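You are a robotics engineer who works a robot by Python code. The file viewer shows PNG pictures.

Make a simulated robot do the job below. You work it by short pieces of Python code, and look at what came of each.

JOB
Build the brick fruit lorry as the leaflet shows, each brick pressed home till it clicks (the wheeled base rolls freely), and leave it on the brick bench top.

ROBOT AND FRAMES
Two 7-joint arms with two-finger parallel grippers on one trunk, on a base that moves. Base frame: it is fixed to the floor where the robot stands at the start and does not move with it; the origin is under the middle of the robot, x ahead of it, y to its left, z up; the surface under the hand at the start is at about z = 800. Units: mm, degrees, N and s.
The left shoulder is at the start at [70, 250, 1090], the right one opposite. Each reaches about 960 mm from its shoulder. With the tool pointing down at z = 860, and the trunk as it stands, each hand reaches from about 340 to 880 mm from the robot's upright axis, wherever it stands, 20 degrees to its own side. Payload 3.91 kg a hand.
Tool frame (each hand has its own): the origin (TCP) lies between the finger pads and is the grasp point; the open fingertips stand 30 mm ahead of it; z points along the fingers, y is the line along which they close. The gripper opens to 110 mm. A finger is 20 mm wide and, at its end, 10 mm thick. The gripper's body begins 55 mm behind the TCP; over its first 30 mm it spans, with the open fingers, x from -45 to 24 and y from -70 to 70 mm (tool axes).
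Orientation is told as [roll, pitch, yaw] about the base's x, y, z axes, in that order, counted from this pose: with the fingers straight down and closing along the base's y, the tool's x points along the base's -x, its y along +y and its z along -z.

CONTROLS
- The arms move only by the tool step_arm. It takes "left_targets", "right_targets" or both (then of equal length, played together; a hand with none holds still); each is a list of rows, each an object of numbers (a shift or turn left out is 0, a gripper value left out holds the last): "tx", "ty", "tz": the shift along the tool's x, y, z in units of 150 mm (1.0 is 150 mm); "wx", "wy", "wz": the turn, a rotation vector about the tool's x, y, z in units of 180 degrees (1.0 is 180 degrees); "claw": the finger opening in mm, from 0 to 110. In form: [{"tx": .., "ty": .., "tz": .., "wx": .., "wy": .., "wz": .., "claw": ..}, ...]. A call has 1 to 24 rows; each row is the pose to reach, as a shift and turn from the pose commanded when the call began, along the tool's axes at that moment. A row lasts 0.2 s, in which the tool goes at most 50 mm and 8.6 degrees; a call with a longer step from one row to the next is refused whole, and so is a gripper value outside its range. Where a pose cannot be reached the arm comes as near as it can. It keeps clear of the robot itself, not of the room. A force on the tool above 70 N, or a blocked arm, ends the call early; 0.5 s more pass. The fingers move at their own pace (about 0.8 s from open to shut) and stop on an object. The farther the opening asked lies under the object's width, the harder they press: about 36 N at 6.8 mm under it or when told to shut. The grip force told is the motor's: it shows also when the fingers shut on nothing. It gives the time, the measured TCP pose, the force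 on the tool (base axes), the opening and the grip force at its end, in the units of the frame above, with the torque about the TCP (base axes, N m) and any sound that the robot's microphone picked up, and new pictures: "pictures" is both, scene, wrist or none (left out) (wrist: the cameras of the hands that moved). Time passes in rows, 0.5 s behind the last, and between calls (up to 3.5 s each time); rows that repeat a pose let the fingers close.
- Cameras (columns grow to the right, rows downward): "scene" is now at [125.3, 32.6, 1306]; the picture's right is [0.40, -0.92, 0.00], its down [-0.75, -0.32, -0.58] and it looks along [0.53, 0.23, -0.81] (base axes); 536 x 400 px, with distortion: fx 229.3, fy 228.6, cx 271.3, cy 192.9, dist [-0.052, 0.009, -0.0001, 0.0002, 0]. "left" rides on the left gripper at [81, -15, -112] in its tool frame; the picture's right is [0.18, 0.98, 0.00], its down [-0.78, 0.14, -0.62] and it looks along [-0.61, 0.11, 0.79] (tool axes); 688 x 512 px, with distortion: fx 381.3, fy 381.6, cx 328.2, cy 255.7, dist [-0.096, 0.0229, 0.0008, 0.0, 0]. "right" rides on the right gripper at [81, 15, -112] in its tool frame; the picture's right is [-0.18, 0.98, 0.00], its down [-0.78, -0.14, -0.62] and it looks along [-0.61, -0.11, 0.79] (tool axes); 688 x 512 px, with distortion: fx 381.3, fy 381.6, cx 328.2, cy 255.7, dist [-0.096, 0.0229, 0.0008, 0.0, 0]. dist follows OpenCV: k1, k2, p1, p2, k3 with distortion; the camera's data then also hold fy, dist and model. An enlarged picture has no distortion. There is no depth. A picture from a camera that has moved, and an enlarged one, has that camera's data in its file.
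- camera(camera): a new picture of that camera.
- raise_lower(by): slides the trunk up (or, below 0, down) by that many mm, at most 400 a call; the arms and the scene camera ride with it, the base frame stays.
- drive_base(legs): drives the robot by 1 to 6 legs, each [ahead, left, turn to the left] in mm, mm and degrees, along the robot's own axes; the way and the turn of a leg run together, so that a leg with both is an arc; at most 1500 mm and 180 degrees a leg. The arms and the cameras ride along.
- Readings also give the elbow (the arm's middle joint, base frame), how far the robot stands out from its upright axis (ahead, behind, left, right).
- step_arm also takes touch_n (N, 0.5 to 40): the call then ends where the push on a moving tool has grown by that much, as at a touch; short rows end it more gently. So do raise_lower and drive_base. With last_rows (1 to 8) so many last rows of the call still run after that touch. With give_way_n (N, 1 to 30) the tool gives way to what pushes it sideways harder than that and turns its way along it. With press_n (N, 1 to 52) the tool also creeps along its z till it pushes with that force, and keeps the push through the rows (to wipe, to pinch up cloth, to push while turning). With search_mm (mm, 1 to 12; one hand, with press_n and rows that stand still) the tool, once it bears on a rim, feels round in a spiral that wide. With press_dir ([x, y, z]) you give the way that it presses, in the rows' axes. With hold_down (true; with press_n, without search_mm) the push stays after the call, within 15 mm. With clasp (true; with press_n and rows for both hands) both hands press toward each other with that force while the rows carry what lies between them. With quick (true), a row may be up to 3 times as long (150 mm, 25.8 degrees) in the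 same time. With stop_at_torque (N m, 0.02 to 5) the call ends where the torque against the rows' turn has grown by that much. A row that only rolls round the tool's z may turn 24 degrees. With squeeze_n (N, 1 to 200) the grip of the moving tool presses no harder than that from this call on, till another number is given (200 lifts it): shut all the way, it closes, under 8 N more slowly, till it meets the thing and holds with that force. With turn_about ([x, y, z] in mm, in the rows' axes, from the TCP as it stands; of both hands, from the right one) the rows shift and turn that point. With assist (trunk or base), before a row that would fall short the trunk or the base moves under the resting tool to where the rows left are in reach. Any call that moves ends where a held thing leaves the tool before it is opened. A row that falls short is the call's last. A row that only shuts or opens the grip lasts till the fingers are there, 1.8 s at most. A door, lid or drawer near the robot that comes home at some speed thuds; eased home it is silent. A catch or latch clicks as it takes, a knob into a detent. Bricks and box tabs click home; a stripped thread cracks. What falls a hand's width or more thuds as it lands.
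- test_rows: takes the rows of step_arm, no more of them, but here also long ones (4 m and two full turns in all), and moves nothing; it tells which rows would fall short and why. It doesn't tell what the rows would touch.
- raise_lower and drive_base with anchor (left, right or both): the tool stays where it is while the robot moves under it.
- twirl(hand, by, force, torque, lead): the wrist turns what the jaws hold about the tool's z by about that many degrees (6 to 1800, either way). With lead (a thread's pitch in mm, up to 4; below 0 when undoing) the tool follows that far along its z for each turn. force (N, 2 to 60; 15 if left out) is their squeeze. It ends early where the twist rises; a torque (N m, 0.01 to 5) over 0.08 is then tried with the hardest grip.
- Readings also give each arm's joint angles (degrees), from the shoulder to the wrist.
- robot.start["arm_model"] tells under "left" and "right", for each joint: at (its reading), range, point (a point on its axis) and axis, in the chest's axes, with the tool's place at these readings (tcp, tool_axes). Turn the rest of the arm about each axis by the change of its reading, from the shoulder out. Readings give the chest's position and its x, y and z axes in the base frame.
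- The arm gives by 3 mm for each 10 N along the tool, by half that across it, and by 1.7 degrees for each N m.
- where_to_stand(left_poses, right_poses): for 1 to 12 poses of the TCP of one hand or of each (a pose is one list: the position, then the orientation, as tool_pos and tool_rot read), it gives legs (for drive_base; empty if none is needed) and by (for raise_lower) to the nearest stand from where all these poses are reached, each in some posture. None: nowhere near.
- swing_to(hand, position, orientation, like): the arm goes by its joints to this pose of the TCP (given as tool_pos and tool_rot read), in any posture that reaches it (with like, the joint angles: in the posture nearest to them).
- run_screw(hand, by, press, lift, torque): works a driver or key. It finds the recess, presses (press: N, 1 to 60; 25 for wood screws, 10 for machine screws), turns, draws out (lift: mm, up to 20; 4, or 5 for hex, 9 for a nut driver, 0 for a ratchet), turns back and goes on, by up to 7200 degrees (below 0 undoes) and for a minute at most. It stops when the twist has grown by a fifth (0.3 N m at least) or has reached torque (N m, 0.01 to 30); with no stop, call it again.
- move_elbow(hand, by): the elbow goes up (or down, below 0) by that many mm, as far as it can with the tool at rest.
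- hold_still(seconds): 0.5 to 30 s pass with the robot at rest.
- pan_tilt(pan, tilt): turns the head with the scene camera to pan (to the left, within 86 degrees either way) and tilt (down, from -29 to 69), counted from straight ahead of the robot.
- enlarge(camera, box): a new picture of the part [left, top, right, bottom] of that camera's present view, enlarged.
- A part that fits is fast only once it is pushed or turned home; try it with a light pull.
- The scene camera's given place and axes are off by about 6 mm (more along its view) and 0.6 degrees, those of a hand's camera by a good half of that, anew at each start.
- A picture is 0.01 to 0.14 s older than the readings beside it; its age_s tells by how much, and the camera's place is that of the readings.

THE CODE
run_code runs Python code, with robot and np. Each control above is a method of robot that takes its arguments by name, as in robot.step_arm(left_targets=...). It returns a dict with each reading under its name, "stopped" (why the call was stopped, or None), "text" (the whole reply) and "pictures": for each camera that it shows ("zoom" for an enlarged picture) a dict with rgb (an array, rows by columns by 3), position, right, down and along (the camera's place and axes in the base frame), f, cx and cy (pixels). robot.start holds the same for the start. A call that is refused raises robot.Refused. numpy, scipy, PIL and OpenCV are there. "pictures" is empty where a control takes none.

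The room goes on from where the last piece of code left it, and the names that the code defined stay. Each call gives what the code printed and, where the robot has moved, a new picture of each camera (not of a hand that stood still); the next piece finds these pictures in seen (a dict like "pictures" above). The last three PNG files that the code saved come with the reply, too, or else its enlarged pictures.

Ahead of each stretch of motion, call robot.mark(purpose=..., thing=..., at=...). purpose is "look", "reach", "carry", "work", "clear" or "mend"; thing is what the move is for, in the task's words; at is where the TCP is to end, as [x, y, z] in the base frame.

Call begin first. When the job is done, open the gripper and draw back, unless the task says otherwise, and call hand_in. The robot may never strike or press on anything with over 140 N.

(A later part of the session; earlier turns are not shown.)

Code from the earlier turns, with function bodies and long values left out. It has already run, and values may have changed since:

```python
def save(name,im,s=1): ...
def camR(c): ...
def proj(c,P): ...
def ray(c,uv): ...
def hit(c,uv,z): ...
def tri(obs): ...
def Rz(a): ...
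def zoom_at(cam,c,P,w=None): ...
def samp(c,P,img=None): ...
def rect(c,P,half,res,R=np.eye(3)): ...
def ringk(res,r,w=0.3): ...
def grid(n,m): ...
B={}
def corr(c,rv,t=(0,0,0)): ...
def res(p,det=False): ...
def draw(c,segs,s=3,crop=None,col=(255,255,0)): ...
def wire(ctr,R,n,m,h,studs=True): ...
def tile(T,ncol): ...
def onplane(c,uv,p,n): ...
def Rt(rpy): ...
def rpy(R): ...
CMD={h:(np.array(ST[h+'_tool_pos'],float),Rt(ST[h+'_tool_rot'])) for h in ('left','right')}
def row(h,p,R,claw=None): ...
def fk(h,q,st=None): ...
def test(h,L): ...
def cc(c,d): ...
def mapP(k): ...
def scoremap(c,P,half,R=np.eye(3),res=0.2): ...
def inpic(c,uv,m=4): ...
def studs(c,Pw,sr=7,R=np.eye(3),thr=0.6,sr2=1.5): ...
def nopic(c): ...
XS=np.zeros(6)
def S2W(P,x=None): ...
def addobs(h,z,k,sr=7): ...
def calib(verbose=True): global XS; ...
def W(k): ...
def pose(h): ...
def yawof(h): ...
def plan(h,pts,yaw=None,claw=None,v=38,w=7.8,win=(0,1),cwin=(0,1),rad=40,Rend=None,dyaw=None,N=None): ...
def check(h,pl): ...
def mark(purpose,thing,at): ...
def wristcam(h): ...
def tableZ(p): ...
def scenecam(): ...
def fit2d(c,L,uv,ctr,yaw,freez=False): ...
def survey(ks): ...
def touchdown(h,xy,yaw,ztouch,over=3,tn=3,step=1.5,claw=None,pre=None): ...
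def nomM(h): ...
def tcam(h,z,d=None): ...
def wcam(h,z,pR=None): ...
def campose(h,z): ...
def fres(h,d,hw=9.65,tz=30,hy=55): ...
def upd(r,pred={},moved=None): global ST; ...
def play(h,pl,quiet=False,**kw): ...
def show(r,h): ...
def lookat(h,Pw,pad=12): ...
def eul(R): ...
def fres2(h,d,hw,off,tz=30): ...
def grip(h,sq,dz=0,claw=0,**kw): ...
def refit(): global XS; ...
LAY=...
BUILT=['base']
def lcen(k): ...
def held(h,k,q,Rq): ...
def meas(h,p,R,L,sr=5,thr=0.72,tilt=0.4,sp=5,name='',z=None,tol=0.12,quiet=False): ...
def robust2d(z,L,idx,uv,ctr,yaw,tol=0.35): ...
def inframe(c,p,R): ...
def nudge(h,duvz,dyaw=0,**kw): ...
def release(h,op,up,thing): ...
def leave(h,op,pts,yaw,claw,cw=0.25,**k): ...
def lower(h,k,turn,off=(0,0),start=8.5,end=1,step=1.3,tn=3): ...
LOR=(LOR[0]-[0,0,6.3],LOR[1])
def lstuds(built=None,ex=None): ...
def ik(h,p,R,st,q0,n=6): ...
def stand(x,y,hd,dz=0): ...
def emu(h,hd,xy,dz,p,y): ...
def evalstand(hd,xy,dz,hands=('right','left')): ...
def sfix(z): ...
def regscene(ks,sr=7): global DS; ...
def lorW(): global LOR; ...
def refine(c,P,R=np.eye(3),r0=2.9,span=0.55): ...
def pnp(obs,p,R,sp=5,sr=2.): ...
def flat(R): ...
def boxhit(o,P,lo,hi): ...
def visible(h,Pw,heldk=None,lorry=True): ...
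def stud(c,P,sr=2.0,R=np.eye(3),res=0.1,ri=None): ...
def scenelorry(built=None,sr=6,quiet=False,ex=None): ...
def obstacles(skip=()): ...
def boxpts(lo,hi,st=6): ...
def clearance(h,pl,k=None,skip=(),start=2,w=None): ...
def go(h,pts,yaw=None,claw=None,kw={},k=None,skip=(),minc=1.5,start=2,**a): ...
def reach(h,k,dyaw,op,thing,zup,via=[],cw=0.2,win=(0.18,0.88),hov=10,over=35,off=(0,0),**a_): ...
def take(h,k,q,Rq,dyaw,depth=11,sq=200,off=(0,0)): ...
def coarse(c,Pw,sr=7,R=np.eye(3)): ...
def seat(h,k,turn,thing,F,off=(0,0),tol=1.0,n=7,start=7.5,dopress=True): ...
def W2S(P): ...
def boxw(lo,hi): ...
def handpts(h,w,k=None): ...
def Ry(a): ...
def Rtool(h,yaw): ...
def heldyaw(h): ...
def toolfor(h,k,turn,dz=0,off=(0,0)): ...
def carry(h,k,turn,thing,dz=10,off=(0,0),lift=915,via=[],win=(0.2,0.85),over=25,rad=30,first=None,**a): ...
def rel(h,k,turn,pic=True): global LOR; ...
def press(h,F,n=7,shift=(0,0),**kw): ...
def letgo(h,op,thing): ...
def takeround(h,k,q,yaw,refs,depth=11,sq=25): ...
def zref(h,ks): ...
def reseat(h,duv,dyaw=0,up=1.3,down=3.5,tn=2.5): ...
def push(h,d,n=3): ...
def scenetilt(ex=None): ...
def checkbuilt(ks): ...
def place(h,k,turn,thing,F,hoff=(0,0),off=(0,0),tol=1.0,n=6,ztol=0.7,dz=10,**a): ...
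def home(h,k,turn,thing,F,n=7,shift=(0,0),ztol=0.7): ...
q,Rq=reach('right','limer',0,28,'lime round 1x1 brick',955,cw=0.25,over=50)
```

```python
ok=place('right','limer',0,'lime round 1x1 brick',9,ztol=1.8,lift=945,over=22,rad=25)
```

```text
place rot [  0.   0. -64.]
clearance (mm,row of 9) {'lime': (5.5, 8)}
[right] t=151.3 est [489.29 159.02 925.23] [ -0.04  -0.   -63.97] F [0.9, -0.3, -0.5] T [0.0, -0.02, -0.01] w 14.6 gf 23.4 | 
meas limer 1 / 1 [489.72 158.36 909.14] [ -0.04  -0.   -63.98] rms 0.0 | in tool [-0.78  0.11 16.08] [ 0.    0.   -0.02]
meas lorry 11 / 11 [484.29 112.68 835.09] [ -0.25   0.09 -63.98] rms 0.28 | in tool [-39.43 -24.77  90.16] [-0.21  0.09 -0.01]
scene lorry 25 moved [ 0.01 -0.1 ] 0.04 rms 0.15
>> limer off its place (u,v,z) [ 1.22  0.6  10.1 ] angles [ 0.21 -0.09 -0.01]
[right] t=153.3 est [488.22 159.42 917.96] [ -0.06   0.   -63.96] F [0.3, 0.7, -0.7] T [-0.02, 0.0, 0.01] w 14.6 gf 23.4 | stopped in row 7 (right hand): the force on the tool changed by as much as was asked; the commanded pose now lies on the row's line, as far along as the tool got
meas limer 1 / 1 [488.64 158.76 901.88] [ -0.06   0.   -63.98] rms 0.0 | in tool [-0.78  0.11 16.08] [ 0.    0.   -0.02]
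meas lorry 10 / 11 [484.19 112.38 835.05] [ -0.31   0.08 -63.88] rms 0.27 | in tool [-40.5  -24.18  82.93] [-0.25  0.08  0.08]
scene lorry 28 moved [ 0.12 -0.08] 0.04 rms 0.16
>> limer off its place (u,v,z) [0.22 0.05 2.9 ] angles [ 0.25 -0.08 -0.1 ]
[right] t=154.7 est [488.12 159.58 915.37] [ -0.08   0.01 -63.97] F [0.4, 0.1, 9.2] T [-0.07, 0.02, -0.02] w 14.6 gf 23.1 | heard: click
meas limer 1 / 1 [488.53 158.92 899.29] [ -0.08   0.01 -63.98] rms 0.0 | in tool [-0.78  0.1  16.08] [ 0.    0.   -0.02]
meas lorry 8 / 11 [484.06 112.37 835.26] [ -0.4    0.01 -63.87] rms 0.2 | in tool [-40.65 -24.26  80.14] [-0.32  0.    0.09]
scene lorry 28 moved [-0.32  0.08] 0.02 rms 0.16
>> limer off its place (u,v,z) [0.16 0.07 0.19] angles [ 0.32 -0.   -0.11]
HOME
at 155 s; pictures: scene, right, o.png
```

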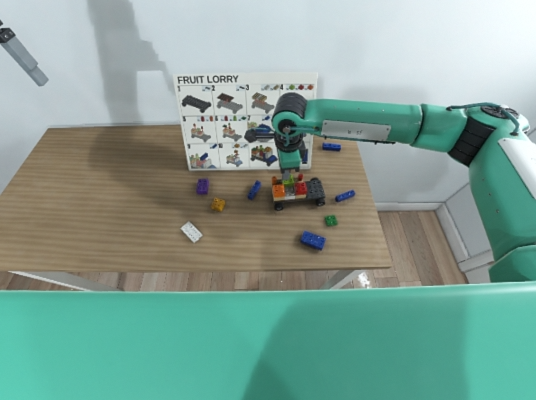

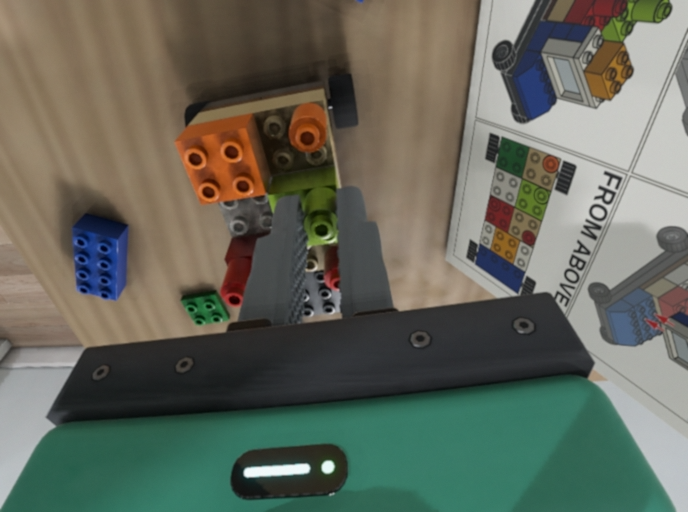

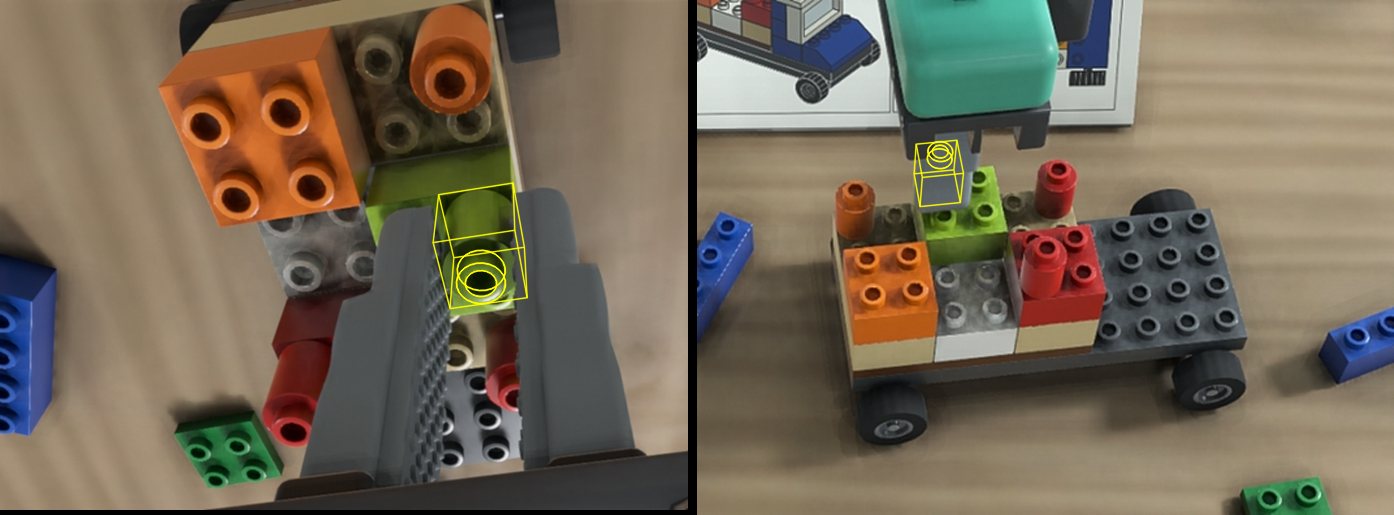

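```python
letgo('right',22,'lime round 1x1 brick'); scenelorry(); lorW()
q,Rq=reach('right','green',0,44,'green 2x2 plate',962,cw=0.25,over=70)
r=take('right','green',q,Rq,0,depth=5.2,sq=28)
z=scenelorry(); lorW()
```

```text
[right] t=155.6 est [488.45 159.49 914.24] [ -0.12   0.   -63.96] F [0.2, 0.4, -0.2] T [0.01, 0.04, 0.0] w 22.6 gf 0.0 | 
scene lorry 27 moved [-0.07 -0.09] 0.0 rms 0.16
clearance (mm,row of 9) {'green': (13.7, 8)}
[right] t=158.0 est [432.31  -8.82 850.92] [  0.07   0.11 -61.64] F [0.0, 0.9, 0.4] T [-0.06, -0.01, -0.02] w 44.6 gf 0.1 | 
meas green 4 / 4 [432.44  -8.49 810.05] [  0.03  -0.09 -61.36] rms 0.44 | in tool [ 0.15  0.22 40.87] [-0.03 -0.2   0.27]
   vs map [0.27 0.58 0.01] 0.24
clearance (mm,row of 4) {'green': (5.7, 2)}
[right] t=159.9 est [432.46  -8.26 831.73] [ -0.03   0.03 -61.45] F [-0.1, -0.8, 2.3] T [0.03, 0.0, -0.03] w 30.8 gf 24.9 | 
meas green 4 / 4 [432.57  -8.27 809.35] [ -0.02  -0.07 -61.4 ] rms 0.24 | in tool [-0.07  0.1  22.38] [ 0.   -0.1   0.05]
scene lorry 23 moved [0.02 0.17] 0.01 rms 0.19
at 160 s; pictures: scene, right, o.png
```

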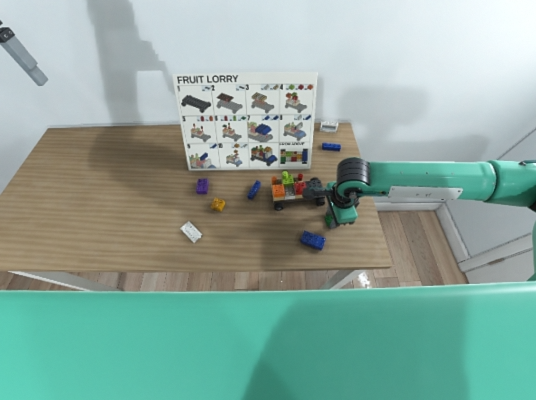

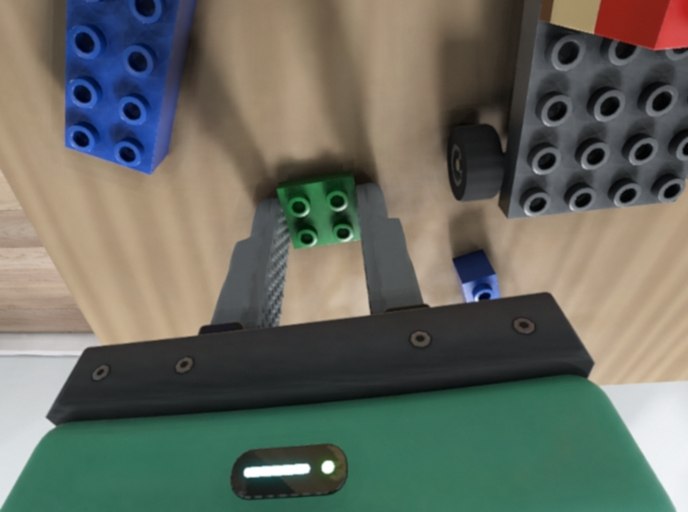

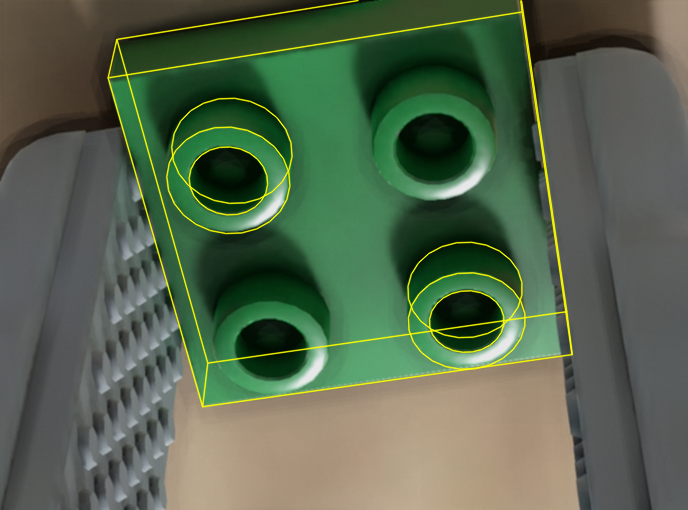

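```python
pT,_=toolfor('right','green',0,10); via=pT+flat(LOR[1])@np.array([25,-45,22.])
ok=place('right','green',0,'green 2x2 plate',20,lift=890,via=[via],over=16,rad=25)
```

```text
place rot [  0.    0.  -63.9]
clearance (mm,row of 9) {'orange': (5.5, 8), 'lime': (7.2, 8), 'limer': (8.7, 8), 'redrA': (10.4, 5), 'oranger': (12.2, 8)}
[right] t=162.1 est [442.48 162.29 918.18] [  0.03   0.06 -63.93] F [0.6, 0.1, -0.3] T [0.01, 0.02, 0.0] w 30.8 gf 24.5 | 
meas green 4 / 4 [442.47 162.59 896.09] [  0.09  -0.04 -63.87] rms 0.43 | in tool [ 0.25  0.11 22.09] [ 0.06 -0.1   0.06]
meas lorry 4 / 4 [484.42 113.46 835.61] [ -0.09   0.01 -63.71] rms 0.1 | in tool [-62.38  16.16  82.51] [-0.12 -0.06  0.22]
scene lorry 20 moved [ 0.02 -0.05] -0.03 rms 0.14
>> green off its place (u,v,z) [1.36 0.06 9.25] angles [ 0.18 -0.04 -0.16]
[right] t=163.9 est [441.89 163.15 912.53] [  0.05   0.03 -63.81] F [-1.2, 0.2, -0.3] T [-0.01, 0.01, 0.04] w 30.8 gf 24.4 | stopped in row 6 (right hand): the force on the tool changed by as much as was asked; the commanded pose now lies on the row's line, as far along as the tool got
meas green 4 / 4 [441.9  163.54 890.7 ] [  0.07  -0.16 -63.62] rms 0.54 | in tool [ 0.34  0.16 21.83] [ 0.02 -0.19  0.19]
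meas lorry 6 / 6 [484.24 113.54 836.33] [ -0.27   0.12 -63.51] rms 0.23 | in tool [-63.25  16.03  76.18] [-0.32  0.1   0.3 ]
scene lorry 20 moved [-0.26 -0.23] 0.3 rms 0.13
>> green off its place (u,v,z) [0.24 0.16 2.95] angles [ 0.34 -0.29 -0.11]
[right] t=165.3 est [441.88 163.58 908.5 ] [  0.14   0.13 -63.85] F [-1.8, -0.4, 20.5] T [-0.04, 0.12, 0.02] w 30.8 gf 24.0 | heard: click
meas green 4 / 4 [441.91 163.95 886.52] [  0.18  -0.03 -63.65] rms 0.53 | in tool [ 0.27  0.14 21.98] [ 0.04 -0.17  0.2 ]
meas lorry 6 / 6 [484.18 114.   835.58] [ -0.28   0.11 -63.55] rms 0.28 | in tool [-63.32  15.93  72.81] [-0.42 -0.03  0.3 ]
scene lorry 20 moved [-1.23 -0.2 ] -0.06 rms 0.14
>> green off its place (u,v,z) [ 0.35  0.17 -0.45] angles [ 0.46 -0.14 -0.1 ]
HOME
at 165 s; pictures: scene, right, o.png
```

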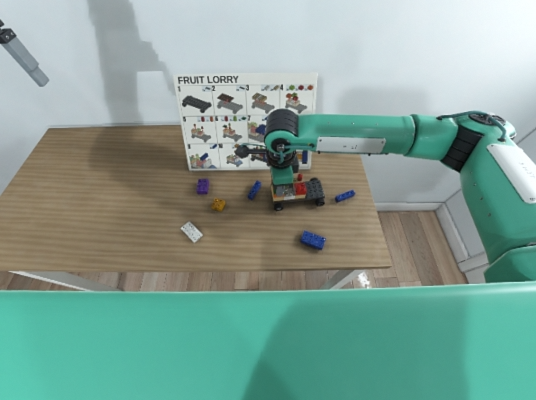

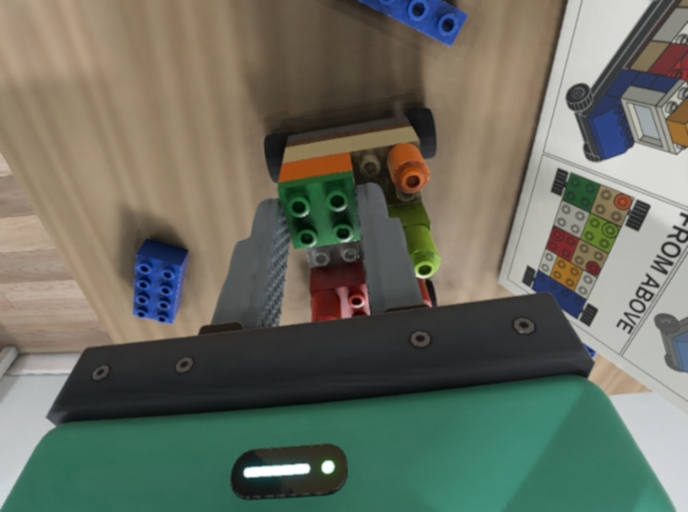

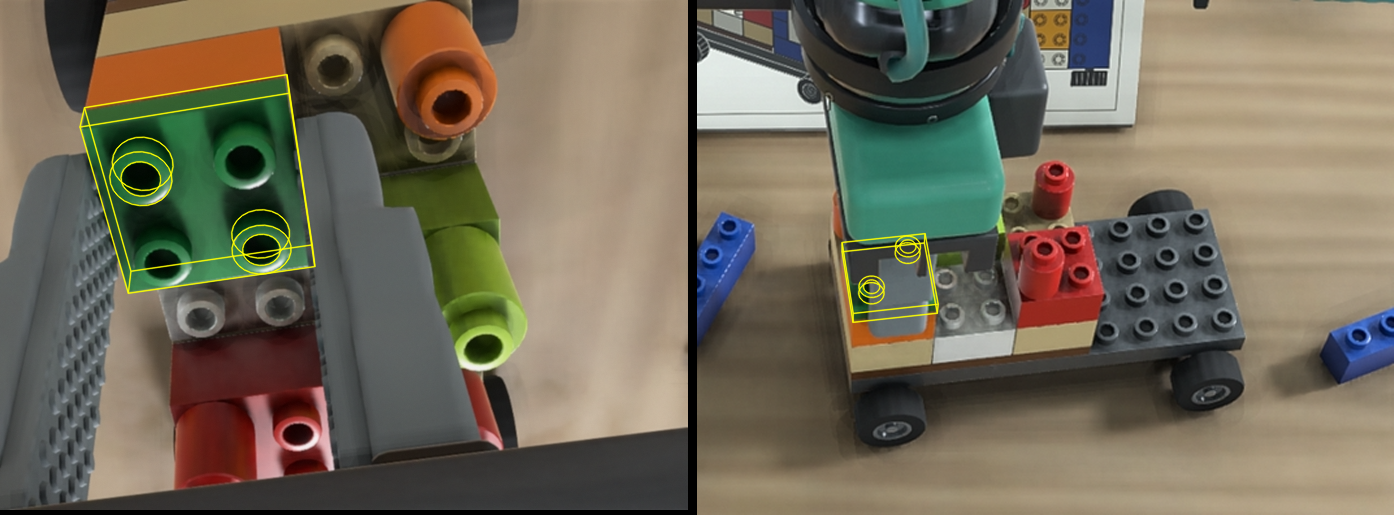

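```python
letgo('right',37,'green 2x2 plate'); scenelorry(); lorW()
q,Rq=reach('right','blue',90,78,'blue 2x4 brick',955,cw=0.3,over=55,win=(0.25,0.88))
r=take('right','blue',q,Rq,90)
z=scenelorry(); lorW()
```

```text
[right] t=166.5 est [441.6  163.47 907.95] [  0.13   0.01 -63.88] F [0.3, 0.5, 0.1] T [0.0, -0.03, 0.02] w 36.8 gf 0.1 | 
scene lorry 20 moved [0.92 0.13] -0.01 rms 0.14
clearance (mm,row of 12) {}
[right] t=169.3 est [350.79  28.42 863.8 ] [-0.04  0.03 -3.82] F [0.3, 0.3, 0.0] T [0.0, 0.0, -0.03] w 78.4 gf 0.0 | 
meas blue 8 / 8 [350.53  30.05 822.24] [  0.15  -0.19 -93.89] rms 0.34 | in tool [ 0.34  1.64 41.57] [  0.19  -0.15 -90.07]
   vs map [-0.16  1.3  -0.68] -0.01
clearance (mm,row of 4) {'blue': (5.9, 1)}
[right] t=171.3 est [350.38  29.83 837.78] [-0.05 -0.08 -3.85] F [-1.0, -0.8, 1.1] T [-0.04, -0.01, 0.03] w 62.4 gf 36.2 | 
meas blue 8 / 8 [350.92  29.77 822.32] [  0.23  -0.09 -93.91] rms 0.37 | in tool [-0.52 -0.01 15.46] [  0.14  -0.03 -90.06]
scene lorry 22 moved [0.01 0.03] 0.0 rms 0.17
at 171 s; pictures: scene, right, o.png
```

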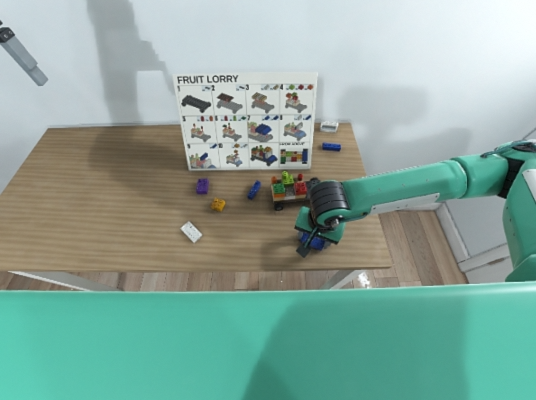

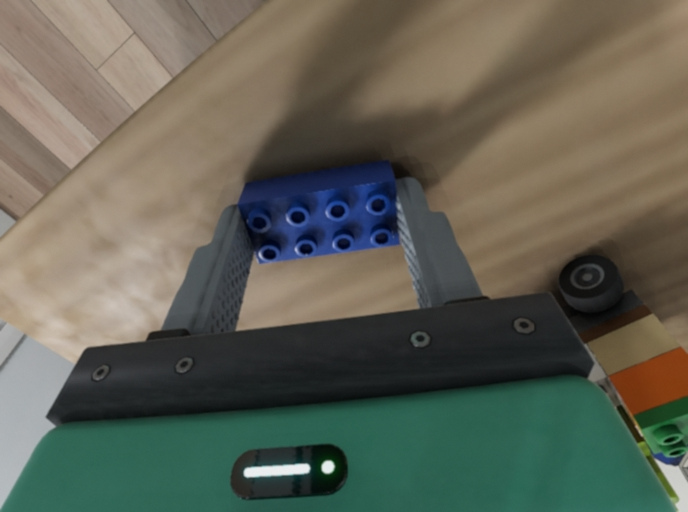

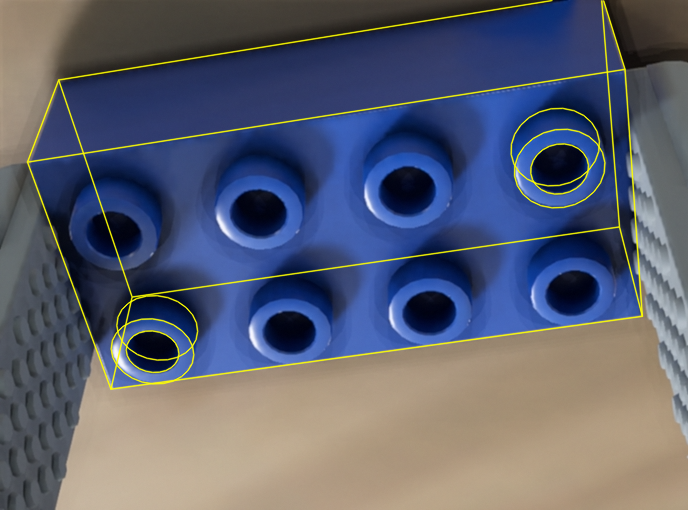

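```python
pT,_=toolfor('right','blue',-90,10,(4.5,0)); via=pT+flat(LOR[1])@np.array([22,-60,25.])
ok=place('right','blue',-90,'blue 2x4 brick',32,hoff=(4.5,0),off=(0.15,0),n=7,lift=885,via=[via],over=20,rad=25,win=(0.12,0.7))
```

```text
place rot [  0.    0.  -63.6]
clearance (mm,row of 12) {'tanB': (4.5, 11), 'red': (4.5, 11), 'redrB': (4.5, 11), 'base': (5.4, 11), 'brownA': (5.8, 11), 'brownB': (5.8, 11), 'wheel': (13.5, 11)}
[right] t=174.2 est [500.17  79.87 879.63] [ -0.01  -0.05 -63.61] F [-0.3, 0.1, 0.4] T [-0.02, 0.0, -0.01] w 62.4 gf 35.7 | 
meas blue 8 / 8 [500.52  79.35 864.14] [   0.15   -0.07 -153.71] rms 0.11 | in tool [-0.61  0.08 15.49] [  0.1   -0.06 -90.1 ]
meas lorry 12 / 15 [484.2  113.19 835.23] [ -0.23   0.06 -63.8 ] rms 0.32 | in tool [36.99  0.52 44.36] [-0.22  0.11 -0.19]
scene lorry 20 moved [0.07 0.18] -0.04 rms 0.17
   hand only [ 5.54 -0.42  9.74] scene sees 3 diff [-0.05  0.21]
>> blue off its place (u,v,z) [ 5.45 -0.4   9.87] angles [ 0.15 -0.2   0.08]
[right] t=175.9 est [497.91  84.42 874.48] [ -0.05  -0.02 -63.64] F [0.5, -0.2, -0.2] T [-0.07, 0.03, 0.01] w 62.4 gf 36.2 | stopped in row 6 (right hand): the force on the tool changed by as much as was asked; the commanded pose now lies on the row's line, as far along as the tool got
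meas blue 5 / 5 [498.19  84.   859.18] [   0.03   -0.1  -153.7 ] rms 0.07 | in tool [-0.5   0.08 15.3 ] [  0.01  -0.05 -90.07]
meas lorry 16 / 19 [483.46 114.18 835.78] [ -0.34   0.15 -63.77] rms 0.23 | in tool [33.09  0.3  38.68] [-0.3   0.17 -0.13]
scene lorry 16 moved [-1.08 -0.32] 0.0 rms 0.17
   hand only [ 1.53 -0.26  4.29] scene sees 3 diff [-0.04  0.1 ]
>> blue off its place (u,v,z) [ 1.47 -0.25  4.37] angles [ 0.23 -0.18  0.06]
NOT ALIGNED
at 176 s; pictures: scene, right, o.png
```

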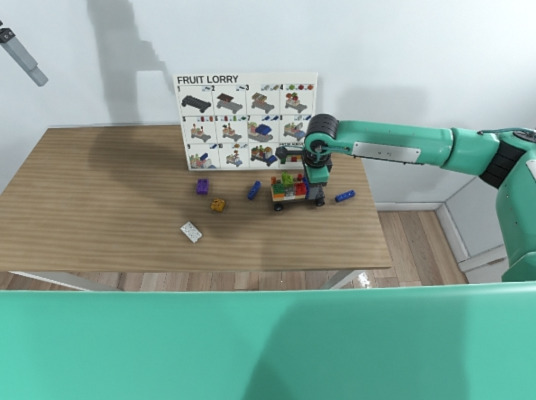

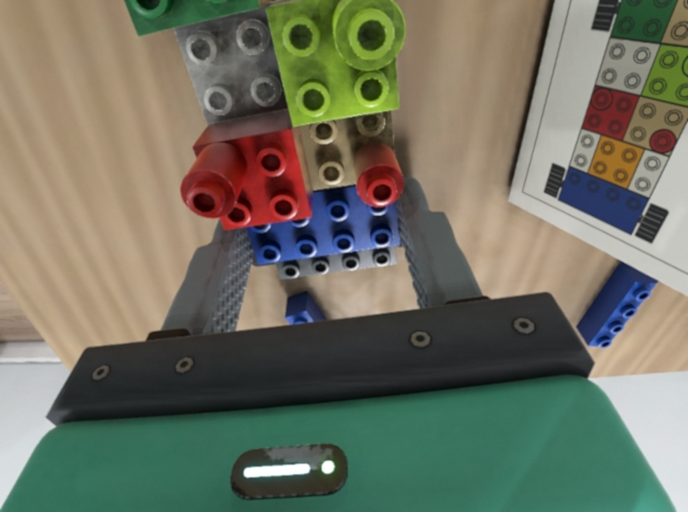

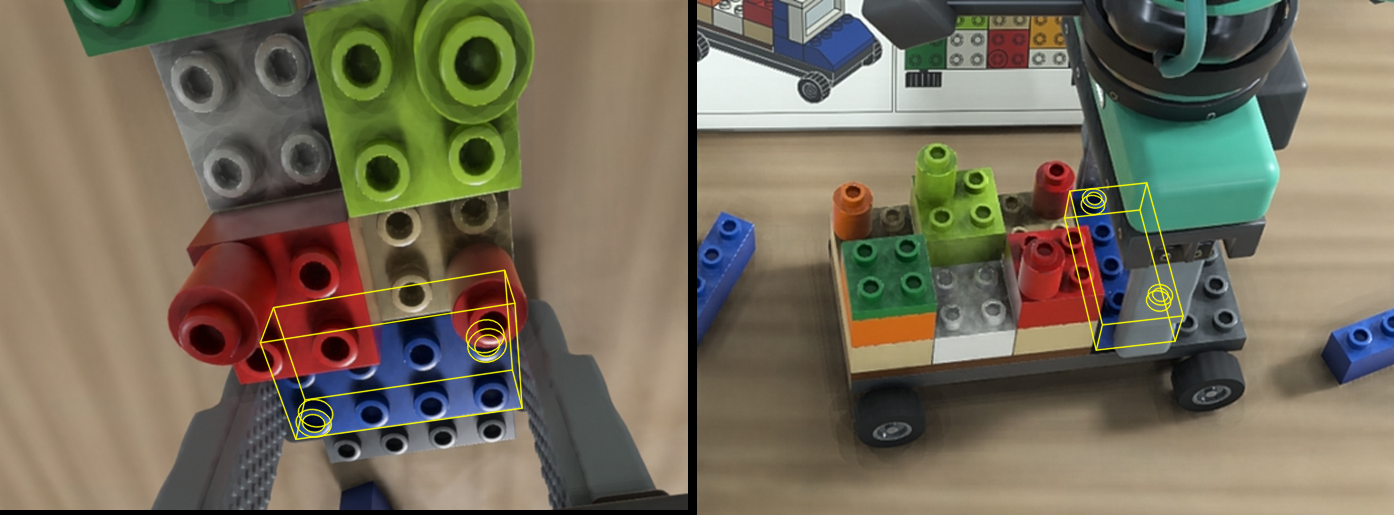

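```python
r=reseat('right',(-1.35,0.15))
d,an=rel('right','blue',-90)
if np.linalg.norm(d[:2])<1.0 and d[2]<5: ok=home('right','blue',-90,'blue 2x4 brick',32,7)
```

```text
[right] t=177.8 est [497.46  85.78 873.87] [ -0.05  -0.02 -63.62] F [0.7, 0.0, -1.4] T [-0.01, 0.04, -0.04] w 62.4 gf 35.5 | stopped in row 6 (right hand): the force on the tool changed by as much as was asked; the commanded pose now lies on the row's line, as far along as the tool got
meas blue 5 / 5 [497.75  85.32 858.54] [   0.03   -0.11 -153.69] rms 0.07 | in tool [-0.53  0.07 15.33] [  0.01  -0.06 -90.07]
meas lorry 16 / 19 [483.45 114.09 836.19] [ -0.37   0.18 -63.72] rms 0.23 | in tool [31.6   0.06 37.67] [-0.32  0.19 -0.1 ]
scene lorry 21 moved [-0.11 -0.06] -0.06 rms 0.17
   hand only [ 0.05 -0.06  3.25] scene sees 3 diff [-0.14  0.08]
>> blue off its place (u,v,z) [-0.04 -0.05  3.37] angles [ 0.26 -0.21  0.04]
[right] t=179.3 est [497.01  87.89 869.57] [ -0.07   0.03 -63.63] F [-3.2, -1.8, 31.1] T [-0.11, 0.19, -0.03] w 62.4 gf 36.1 | heard: click
meas blue 5 / 5 [497.28  87.48 854.36] [  -0.03   -0.14 -153.67] rms 0.09 | in tool [-0.49  0.08 15.21] [  0.    -0.07 -90.04]
meas lorry 15 / 18 [482.95 116.18 835.23] [ -0.37   0.04 -63.75] rms 0.21 | in tool [31.58  0.01 34.36] [-0.3   0.01 -0.11]
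scene lorry 19 moved [-2.31 -0.04] 0.01 rms 0.19
   hand only [ 0.07  0.04 -0.04] scene sees 3 diff [-0.05  0.02]
>> blue off its place (u,v,z) [ 0.04  0.04 -0.01] angles [ 0.22 -0.02  0.09]
HOME
at 180 s; pictures: scene, right, o.png
```

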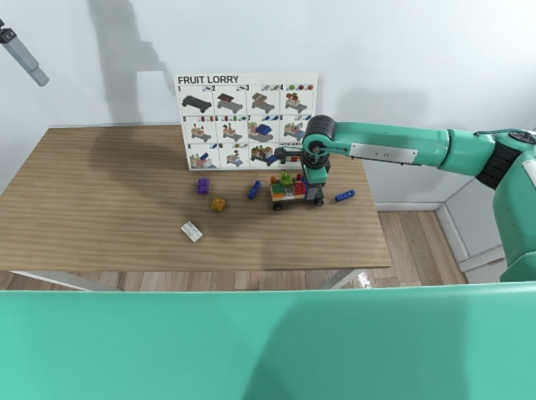

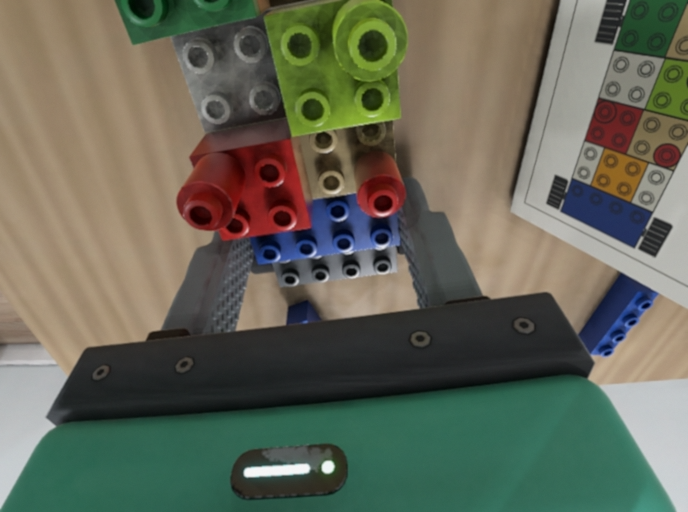

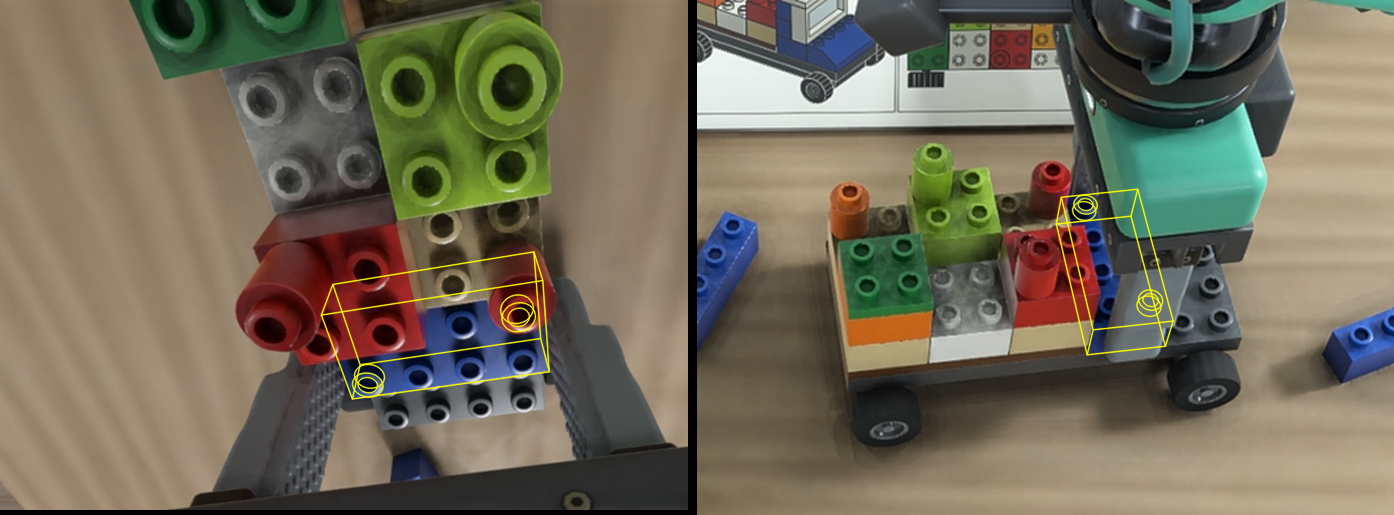

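```python
letgo('right',72,'blue 2x4 brick'); scenelorry(); lorW()
q,Rq=reach('right','slope',90,76,'blue 2x4 slope brick',915,via=[np.array([610,0,915.])],cw=0.3,over=25,win=(0.2,0.8),off=(0,6.5))
```

```text
[right] t=180.7 est [497.37  87.49 868.63] [ -0.1    0.08 -63.6 ] F [0.5, -0.2, 0.1] T [0.03, 0.03, 0.02] w 72.4 gf 0.0 | 
scene lorry 22 moved [1.92 0.18] 0.03 rms 0.16
clearance (mm,row of 15) {'leaflet': (12.0, 14), 'slope': (13.7, 14)}
[right] t=184.1 est [728.65  46.35 862.8 ] [ 0.13 -0.03 12.4 ] F [0.1, -0.7, -0.6] T [-0.02, 0.01, 0.01] w 76.5 gf 0.1 | 
meas slope 4 / 4 [721.26  48.56 822.86] [ -0.    -0.02 -77.11] rms 0.07 | in tool [ 6.77  3.65 39.95] [ -0.03  -0.15 -89.52]
   vs map [-0.63  1.56  0.65] 0.37
at 184 s; pictures: scene, right, o.png
```

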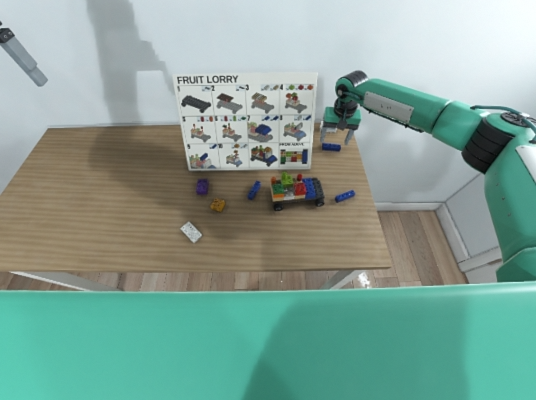

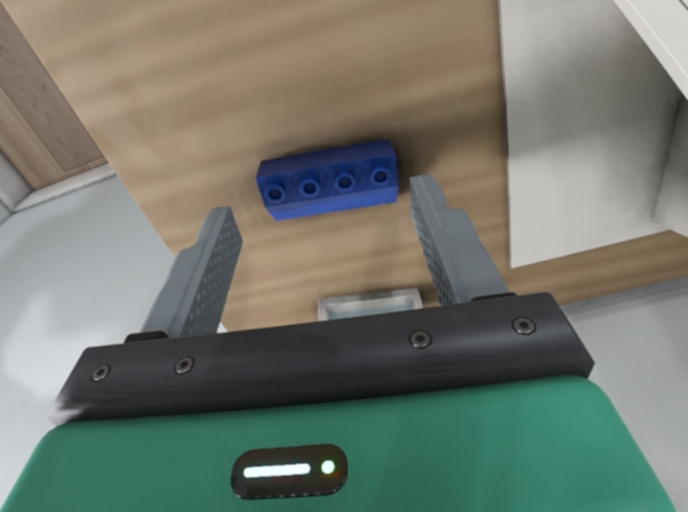

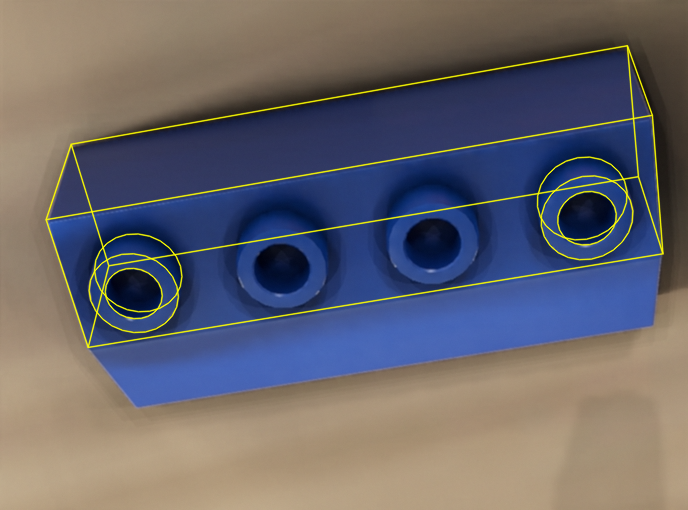

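```python
r=take('right','slope',q,Rq,90,depth=14.5,off=(0.9,7))
scenelorry(); lorW()
def lower(h,k,turn,off=(0,0),start=7.5,end=1,step=1.3,tn=3):
    pT,RT=toolfor(h,k,turn,0,off); p0,Ra=CMD[h]; pl=[]; s=(pT-p0)*[1,1,0]; ds=np.linalg.norm(s); z0=p0[2]; z1=pT[2]+start
    fs=(1,) if ds<1.5 else ((0.6,1) if ds<3 else (0.45,0.78,0.93,1))
    if z0>z1+2.5 and len(fs)==1: fs=(0.8,1)
    for i,f in enumerate(fs): pl.append((np.array([p0[0]+s[0]*f,p0[1]+s[1]*f,z0+(z1-z0)*(i+1)/len(fs)]),RT,None))
    for dz in np.arange(start-step,end-1e-6,-step): pl.append((pT+[0,0,dz],RT,None))
    return play(h,pl,touch_n=tn)
p0=CMD['right'][0]
r=carry('right','slope',-90,'blue 2x4 slope brick',10,(4,0),first=p0+[-3,-15,55],via=[np.array([610,0,900.])],over=20,win=(0.3,0.9))
d,an=rel('right','slope',-90)
```

```text
clearance (mm,row of 4) {'slope': (5.4, 3), 'leaflet': (11.3, 3)}
[right] t=186.1 est [728.41  49.04 834.73] [ 0.02  0.03 12.82] F [0.2, -0.1, 0.7] T [-0.02, -0.02, 0.0] w 62.7 gf 35.5 | 
meas slope 4 / 4 [721.77  47.6  822.75] [  0.     0.01 -77.2 ] rms 0.05 | in tool [ 6.79  0.07 11.99] [  0.03  -0.01 -90.02]
scene lorry 33 moved [0.16 0.  ] 0.01 rms 0.14
place rot [  0.    0.  -63.7]
clearance (mm,row of 15) {'blue': (4.0, 14), 'base': (5.5, 14), 'wheel': (13.5, 14)}
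[right] t=189.8 est [513.56  53.82 875.54] [ -0.08  -0.07 -63.76] F [-0.8, -0.7, -0.6] T [-0.01, 0.01, 0.02] w 62.7 gf 36.0 | 
meas slope 4 / 4 [510.71  59.78 863.54] [   0.07   -0.1  -153.95] rms 0.22 | in tool [ 6.62  0.09 11.99] [ -0.    -0.02 -90.19]
meas lorry 11 / 13 [483.7  114.76 835.  ] [ -0.17   0.22 -63.68] rms 0.31 | in tool [67.9   0.22 40.46] [-0.08  0.28  0.08]
scene lorry 25 moved [-0.3   0.06] 0.03 rms 0.15
   hand only [ 5.15 -0.25  9.58] scene sees 3 diff [-0.18  0.07]
>> slope off its place (u,v,z) [ 5.05 -0.24  9.7 ] angles [ 0.09 -0.28 -0.21]
at 190 s; pictures: scene, right, o.png
```

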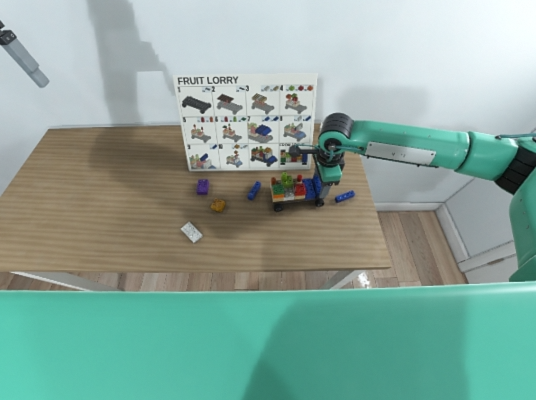

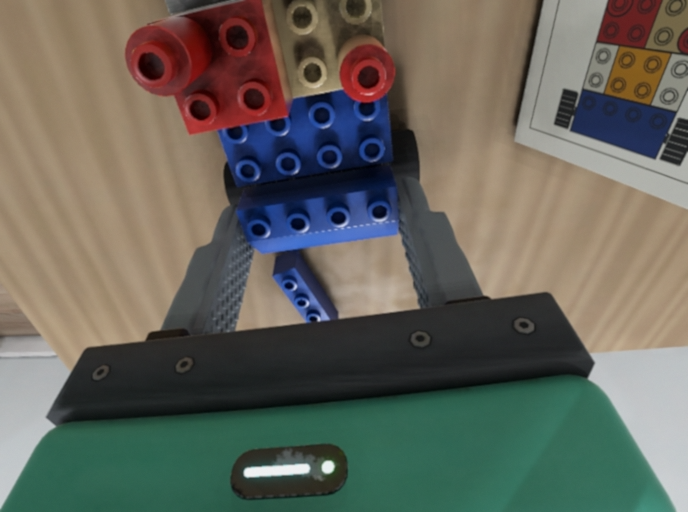

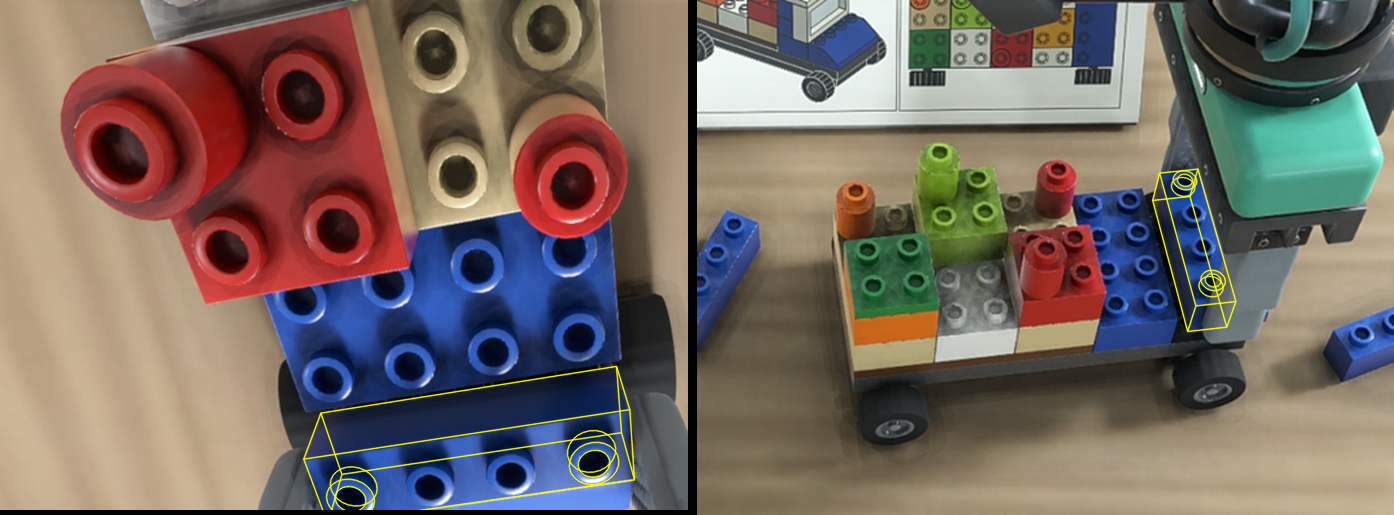

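```python
ok=seat('right','slope',-90,'blue 2x4 slope brick',32,(0.5,0))
```

```text
[right] t=192.2 est [511.52  57.8  870.22] [  0.06  -0.08 -63.51] F [0.2, -0.2, -0.6] T [0.0, 0.01, -0.09] w 62.7 gf 36.1 | stopped in row 9 (right hand): the force on the tool changed by as much as was asked; the commanded pose now lies on the row's line, as far along as the tool got
meas slope 4 / 4 [508.68  63.76 858.25] [   0.08    0.03 -153.57] rms 0.18 | in tool [ 6.61  0.1  11.96] [ -0.    -0.03 -90.06]
meas lorry 12 / 13 [483.88 114.1  835.95] [ -0.26   0.21 -63.73] rms 0.25 | in tool [62.77  0.34 34.18] [-0.32  0.29 -0.22]
scene lorry 25 moved [ 0.47 -0.2 ] 0.09 rms 0.16
   hand only [ 0.04 -0.14  3.31] scene sees 3 diff [-0.11  0.11]
>> slope off its place (u,v,z) [-0.04 -0.12  3.42] angles [ 0.3  -0.29  0.18]
[right] t=193.7 est [510.9   59.93 866.05] [  0.06  -0.07 -63.48] F [-3.3, -1.8, 33.3] T [-0.16, 0.2, 0.02] w 62.7 gf 35.7 | heard: click
meas slope 4 / 4 [508.07  65.88 854.12] [   0.07    0.05 -153.49] rms 0.08 | in tool [ 6.6   0.12 11.92] [ -0.    -0.02 -90.01]
meas lorry 11 / 14 [483.09 116.31 835.4 ] [ -0.3    0.07 -63.66] rms 0.26 | in tool [62.9   0.26 30.57] [-0.36  0.14 -0.18]
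scene lorry 25 moved [-2.44  0.04] 0.08 rms 0.16
   hand only [ 0.25 -0.08 -0.41] scene sees 3 diff [-0.17  0.25]
>> slope off its place (u,v,z) [ 0.1  -0.05 -0.18] angles [ 0.37 -0.14  0.22]
HOME
at 194 s; pictures: scene, right, o.png
```

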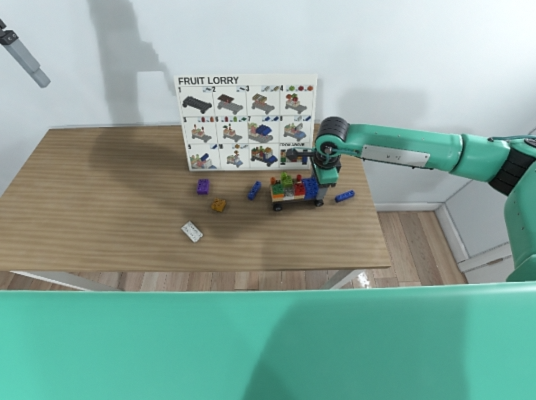

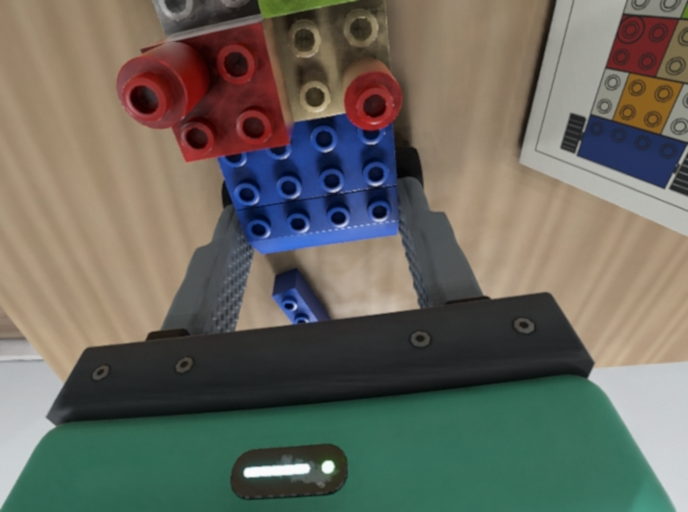

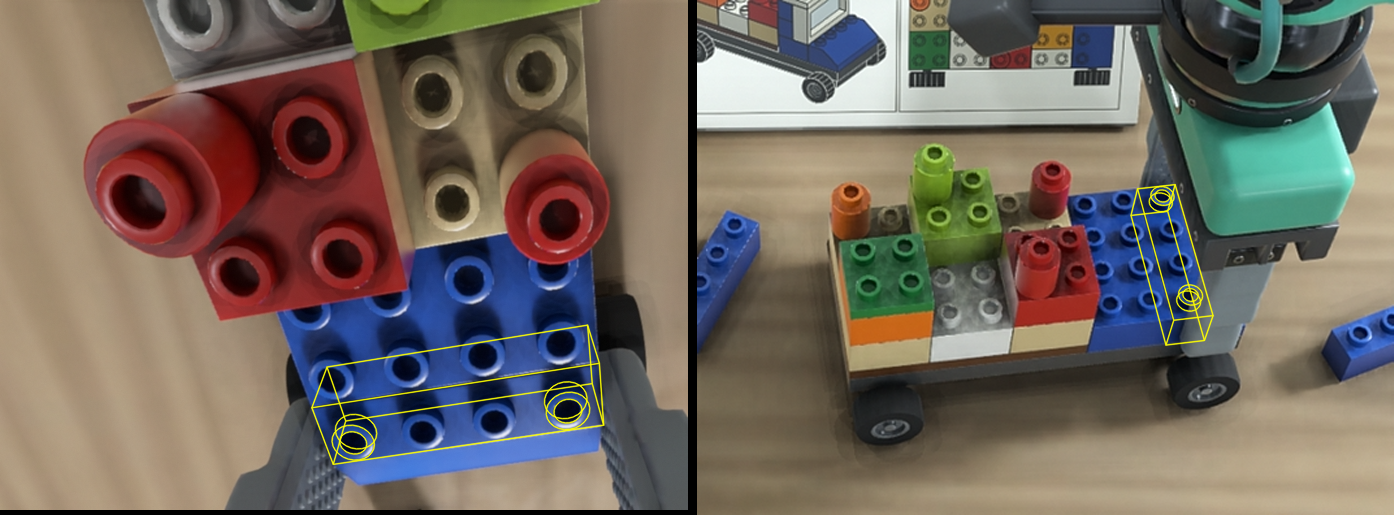

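```python
letgo('right',72,'blue 2x4 slope brick'); scenelorry(); lorW()
LAY['blue1A'],LAY['blue1B']=LAY['blue1B'],LAY['blue1A']; print(LAY['blue1B'])
q,Rq=reach('right','blue1B',-90,76,'blue 1x4 brick',912,cw=0.3,over=35,win=(0.3,0.9),off=(0,-3.7))
r=take('right','blue1B',q,Rq,-90,depth=11,off=(0,-3.7))
scenelorry(); lorW()
```

```text
[right] t=194.9 est [510.95  59.54 865.81] [  0.06  -0.07 -63.44] F [-0.8, 1.0, -0.8] T [-0.03, 0.0, -0.05] w 71.7 gf 0.1 | 
scene lorry 28 moved [ 2.52 -0.14] -0.0 rms 0.15
(6, 1, 0, 4, 38.4)
clearance (mm,row of 13) {'blue1B': (13.7, 12)}
[right] t=197.9 est [525.61 -39.04 863.44] [   0.02   -0.08 -138.32] F [0.4, -0.3, 0.0] T [0.0, 0.01, 0.03] w 75.8 gf 0.1 | 
meas blue1B 4 / 4 [527.85 -33.73 822.77] [  0.     0.04 -48.34] rms 0.18 | in tool [ 5.27 -2.49 40.66] [ 0.08  0.06 89.98]
   vs map [-0.49  0.27  0.05] 0.09
clearance (mm,row of 4) {'blue1B': (5.4, 3)}
[right] t=200.6 est [525.29 -35.99 838.26] [   0.02   -0.02 -138.35] F [0.2, 0.1, 0.8] T [0.04, 0.0, 0.0] w 62.4 gf 36.1 | 
meas blue1B 4 / 4 [527.91 -33.77 822.2 ] [  0.     0.04 -48.21] rms 0.45 | in tool [ 3.44  0.07 16.06] [ 0.02  0.05 90.15]
scene lorry 30 moved [-0.01  0.07] -0.02 rms 0.15
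at 201 s; pictures: scene, right, o.png
```

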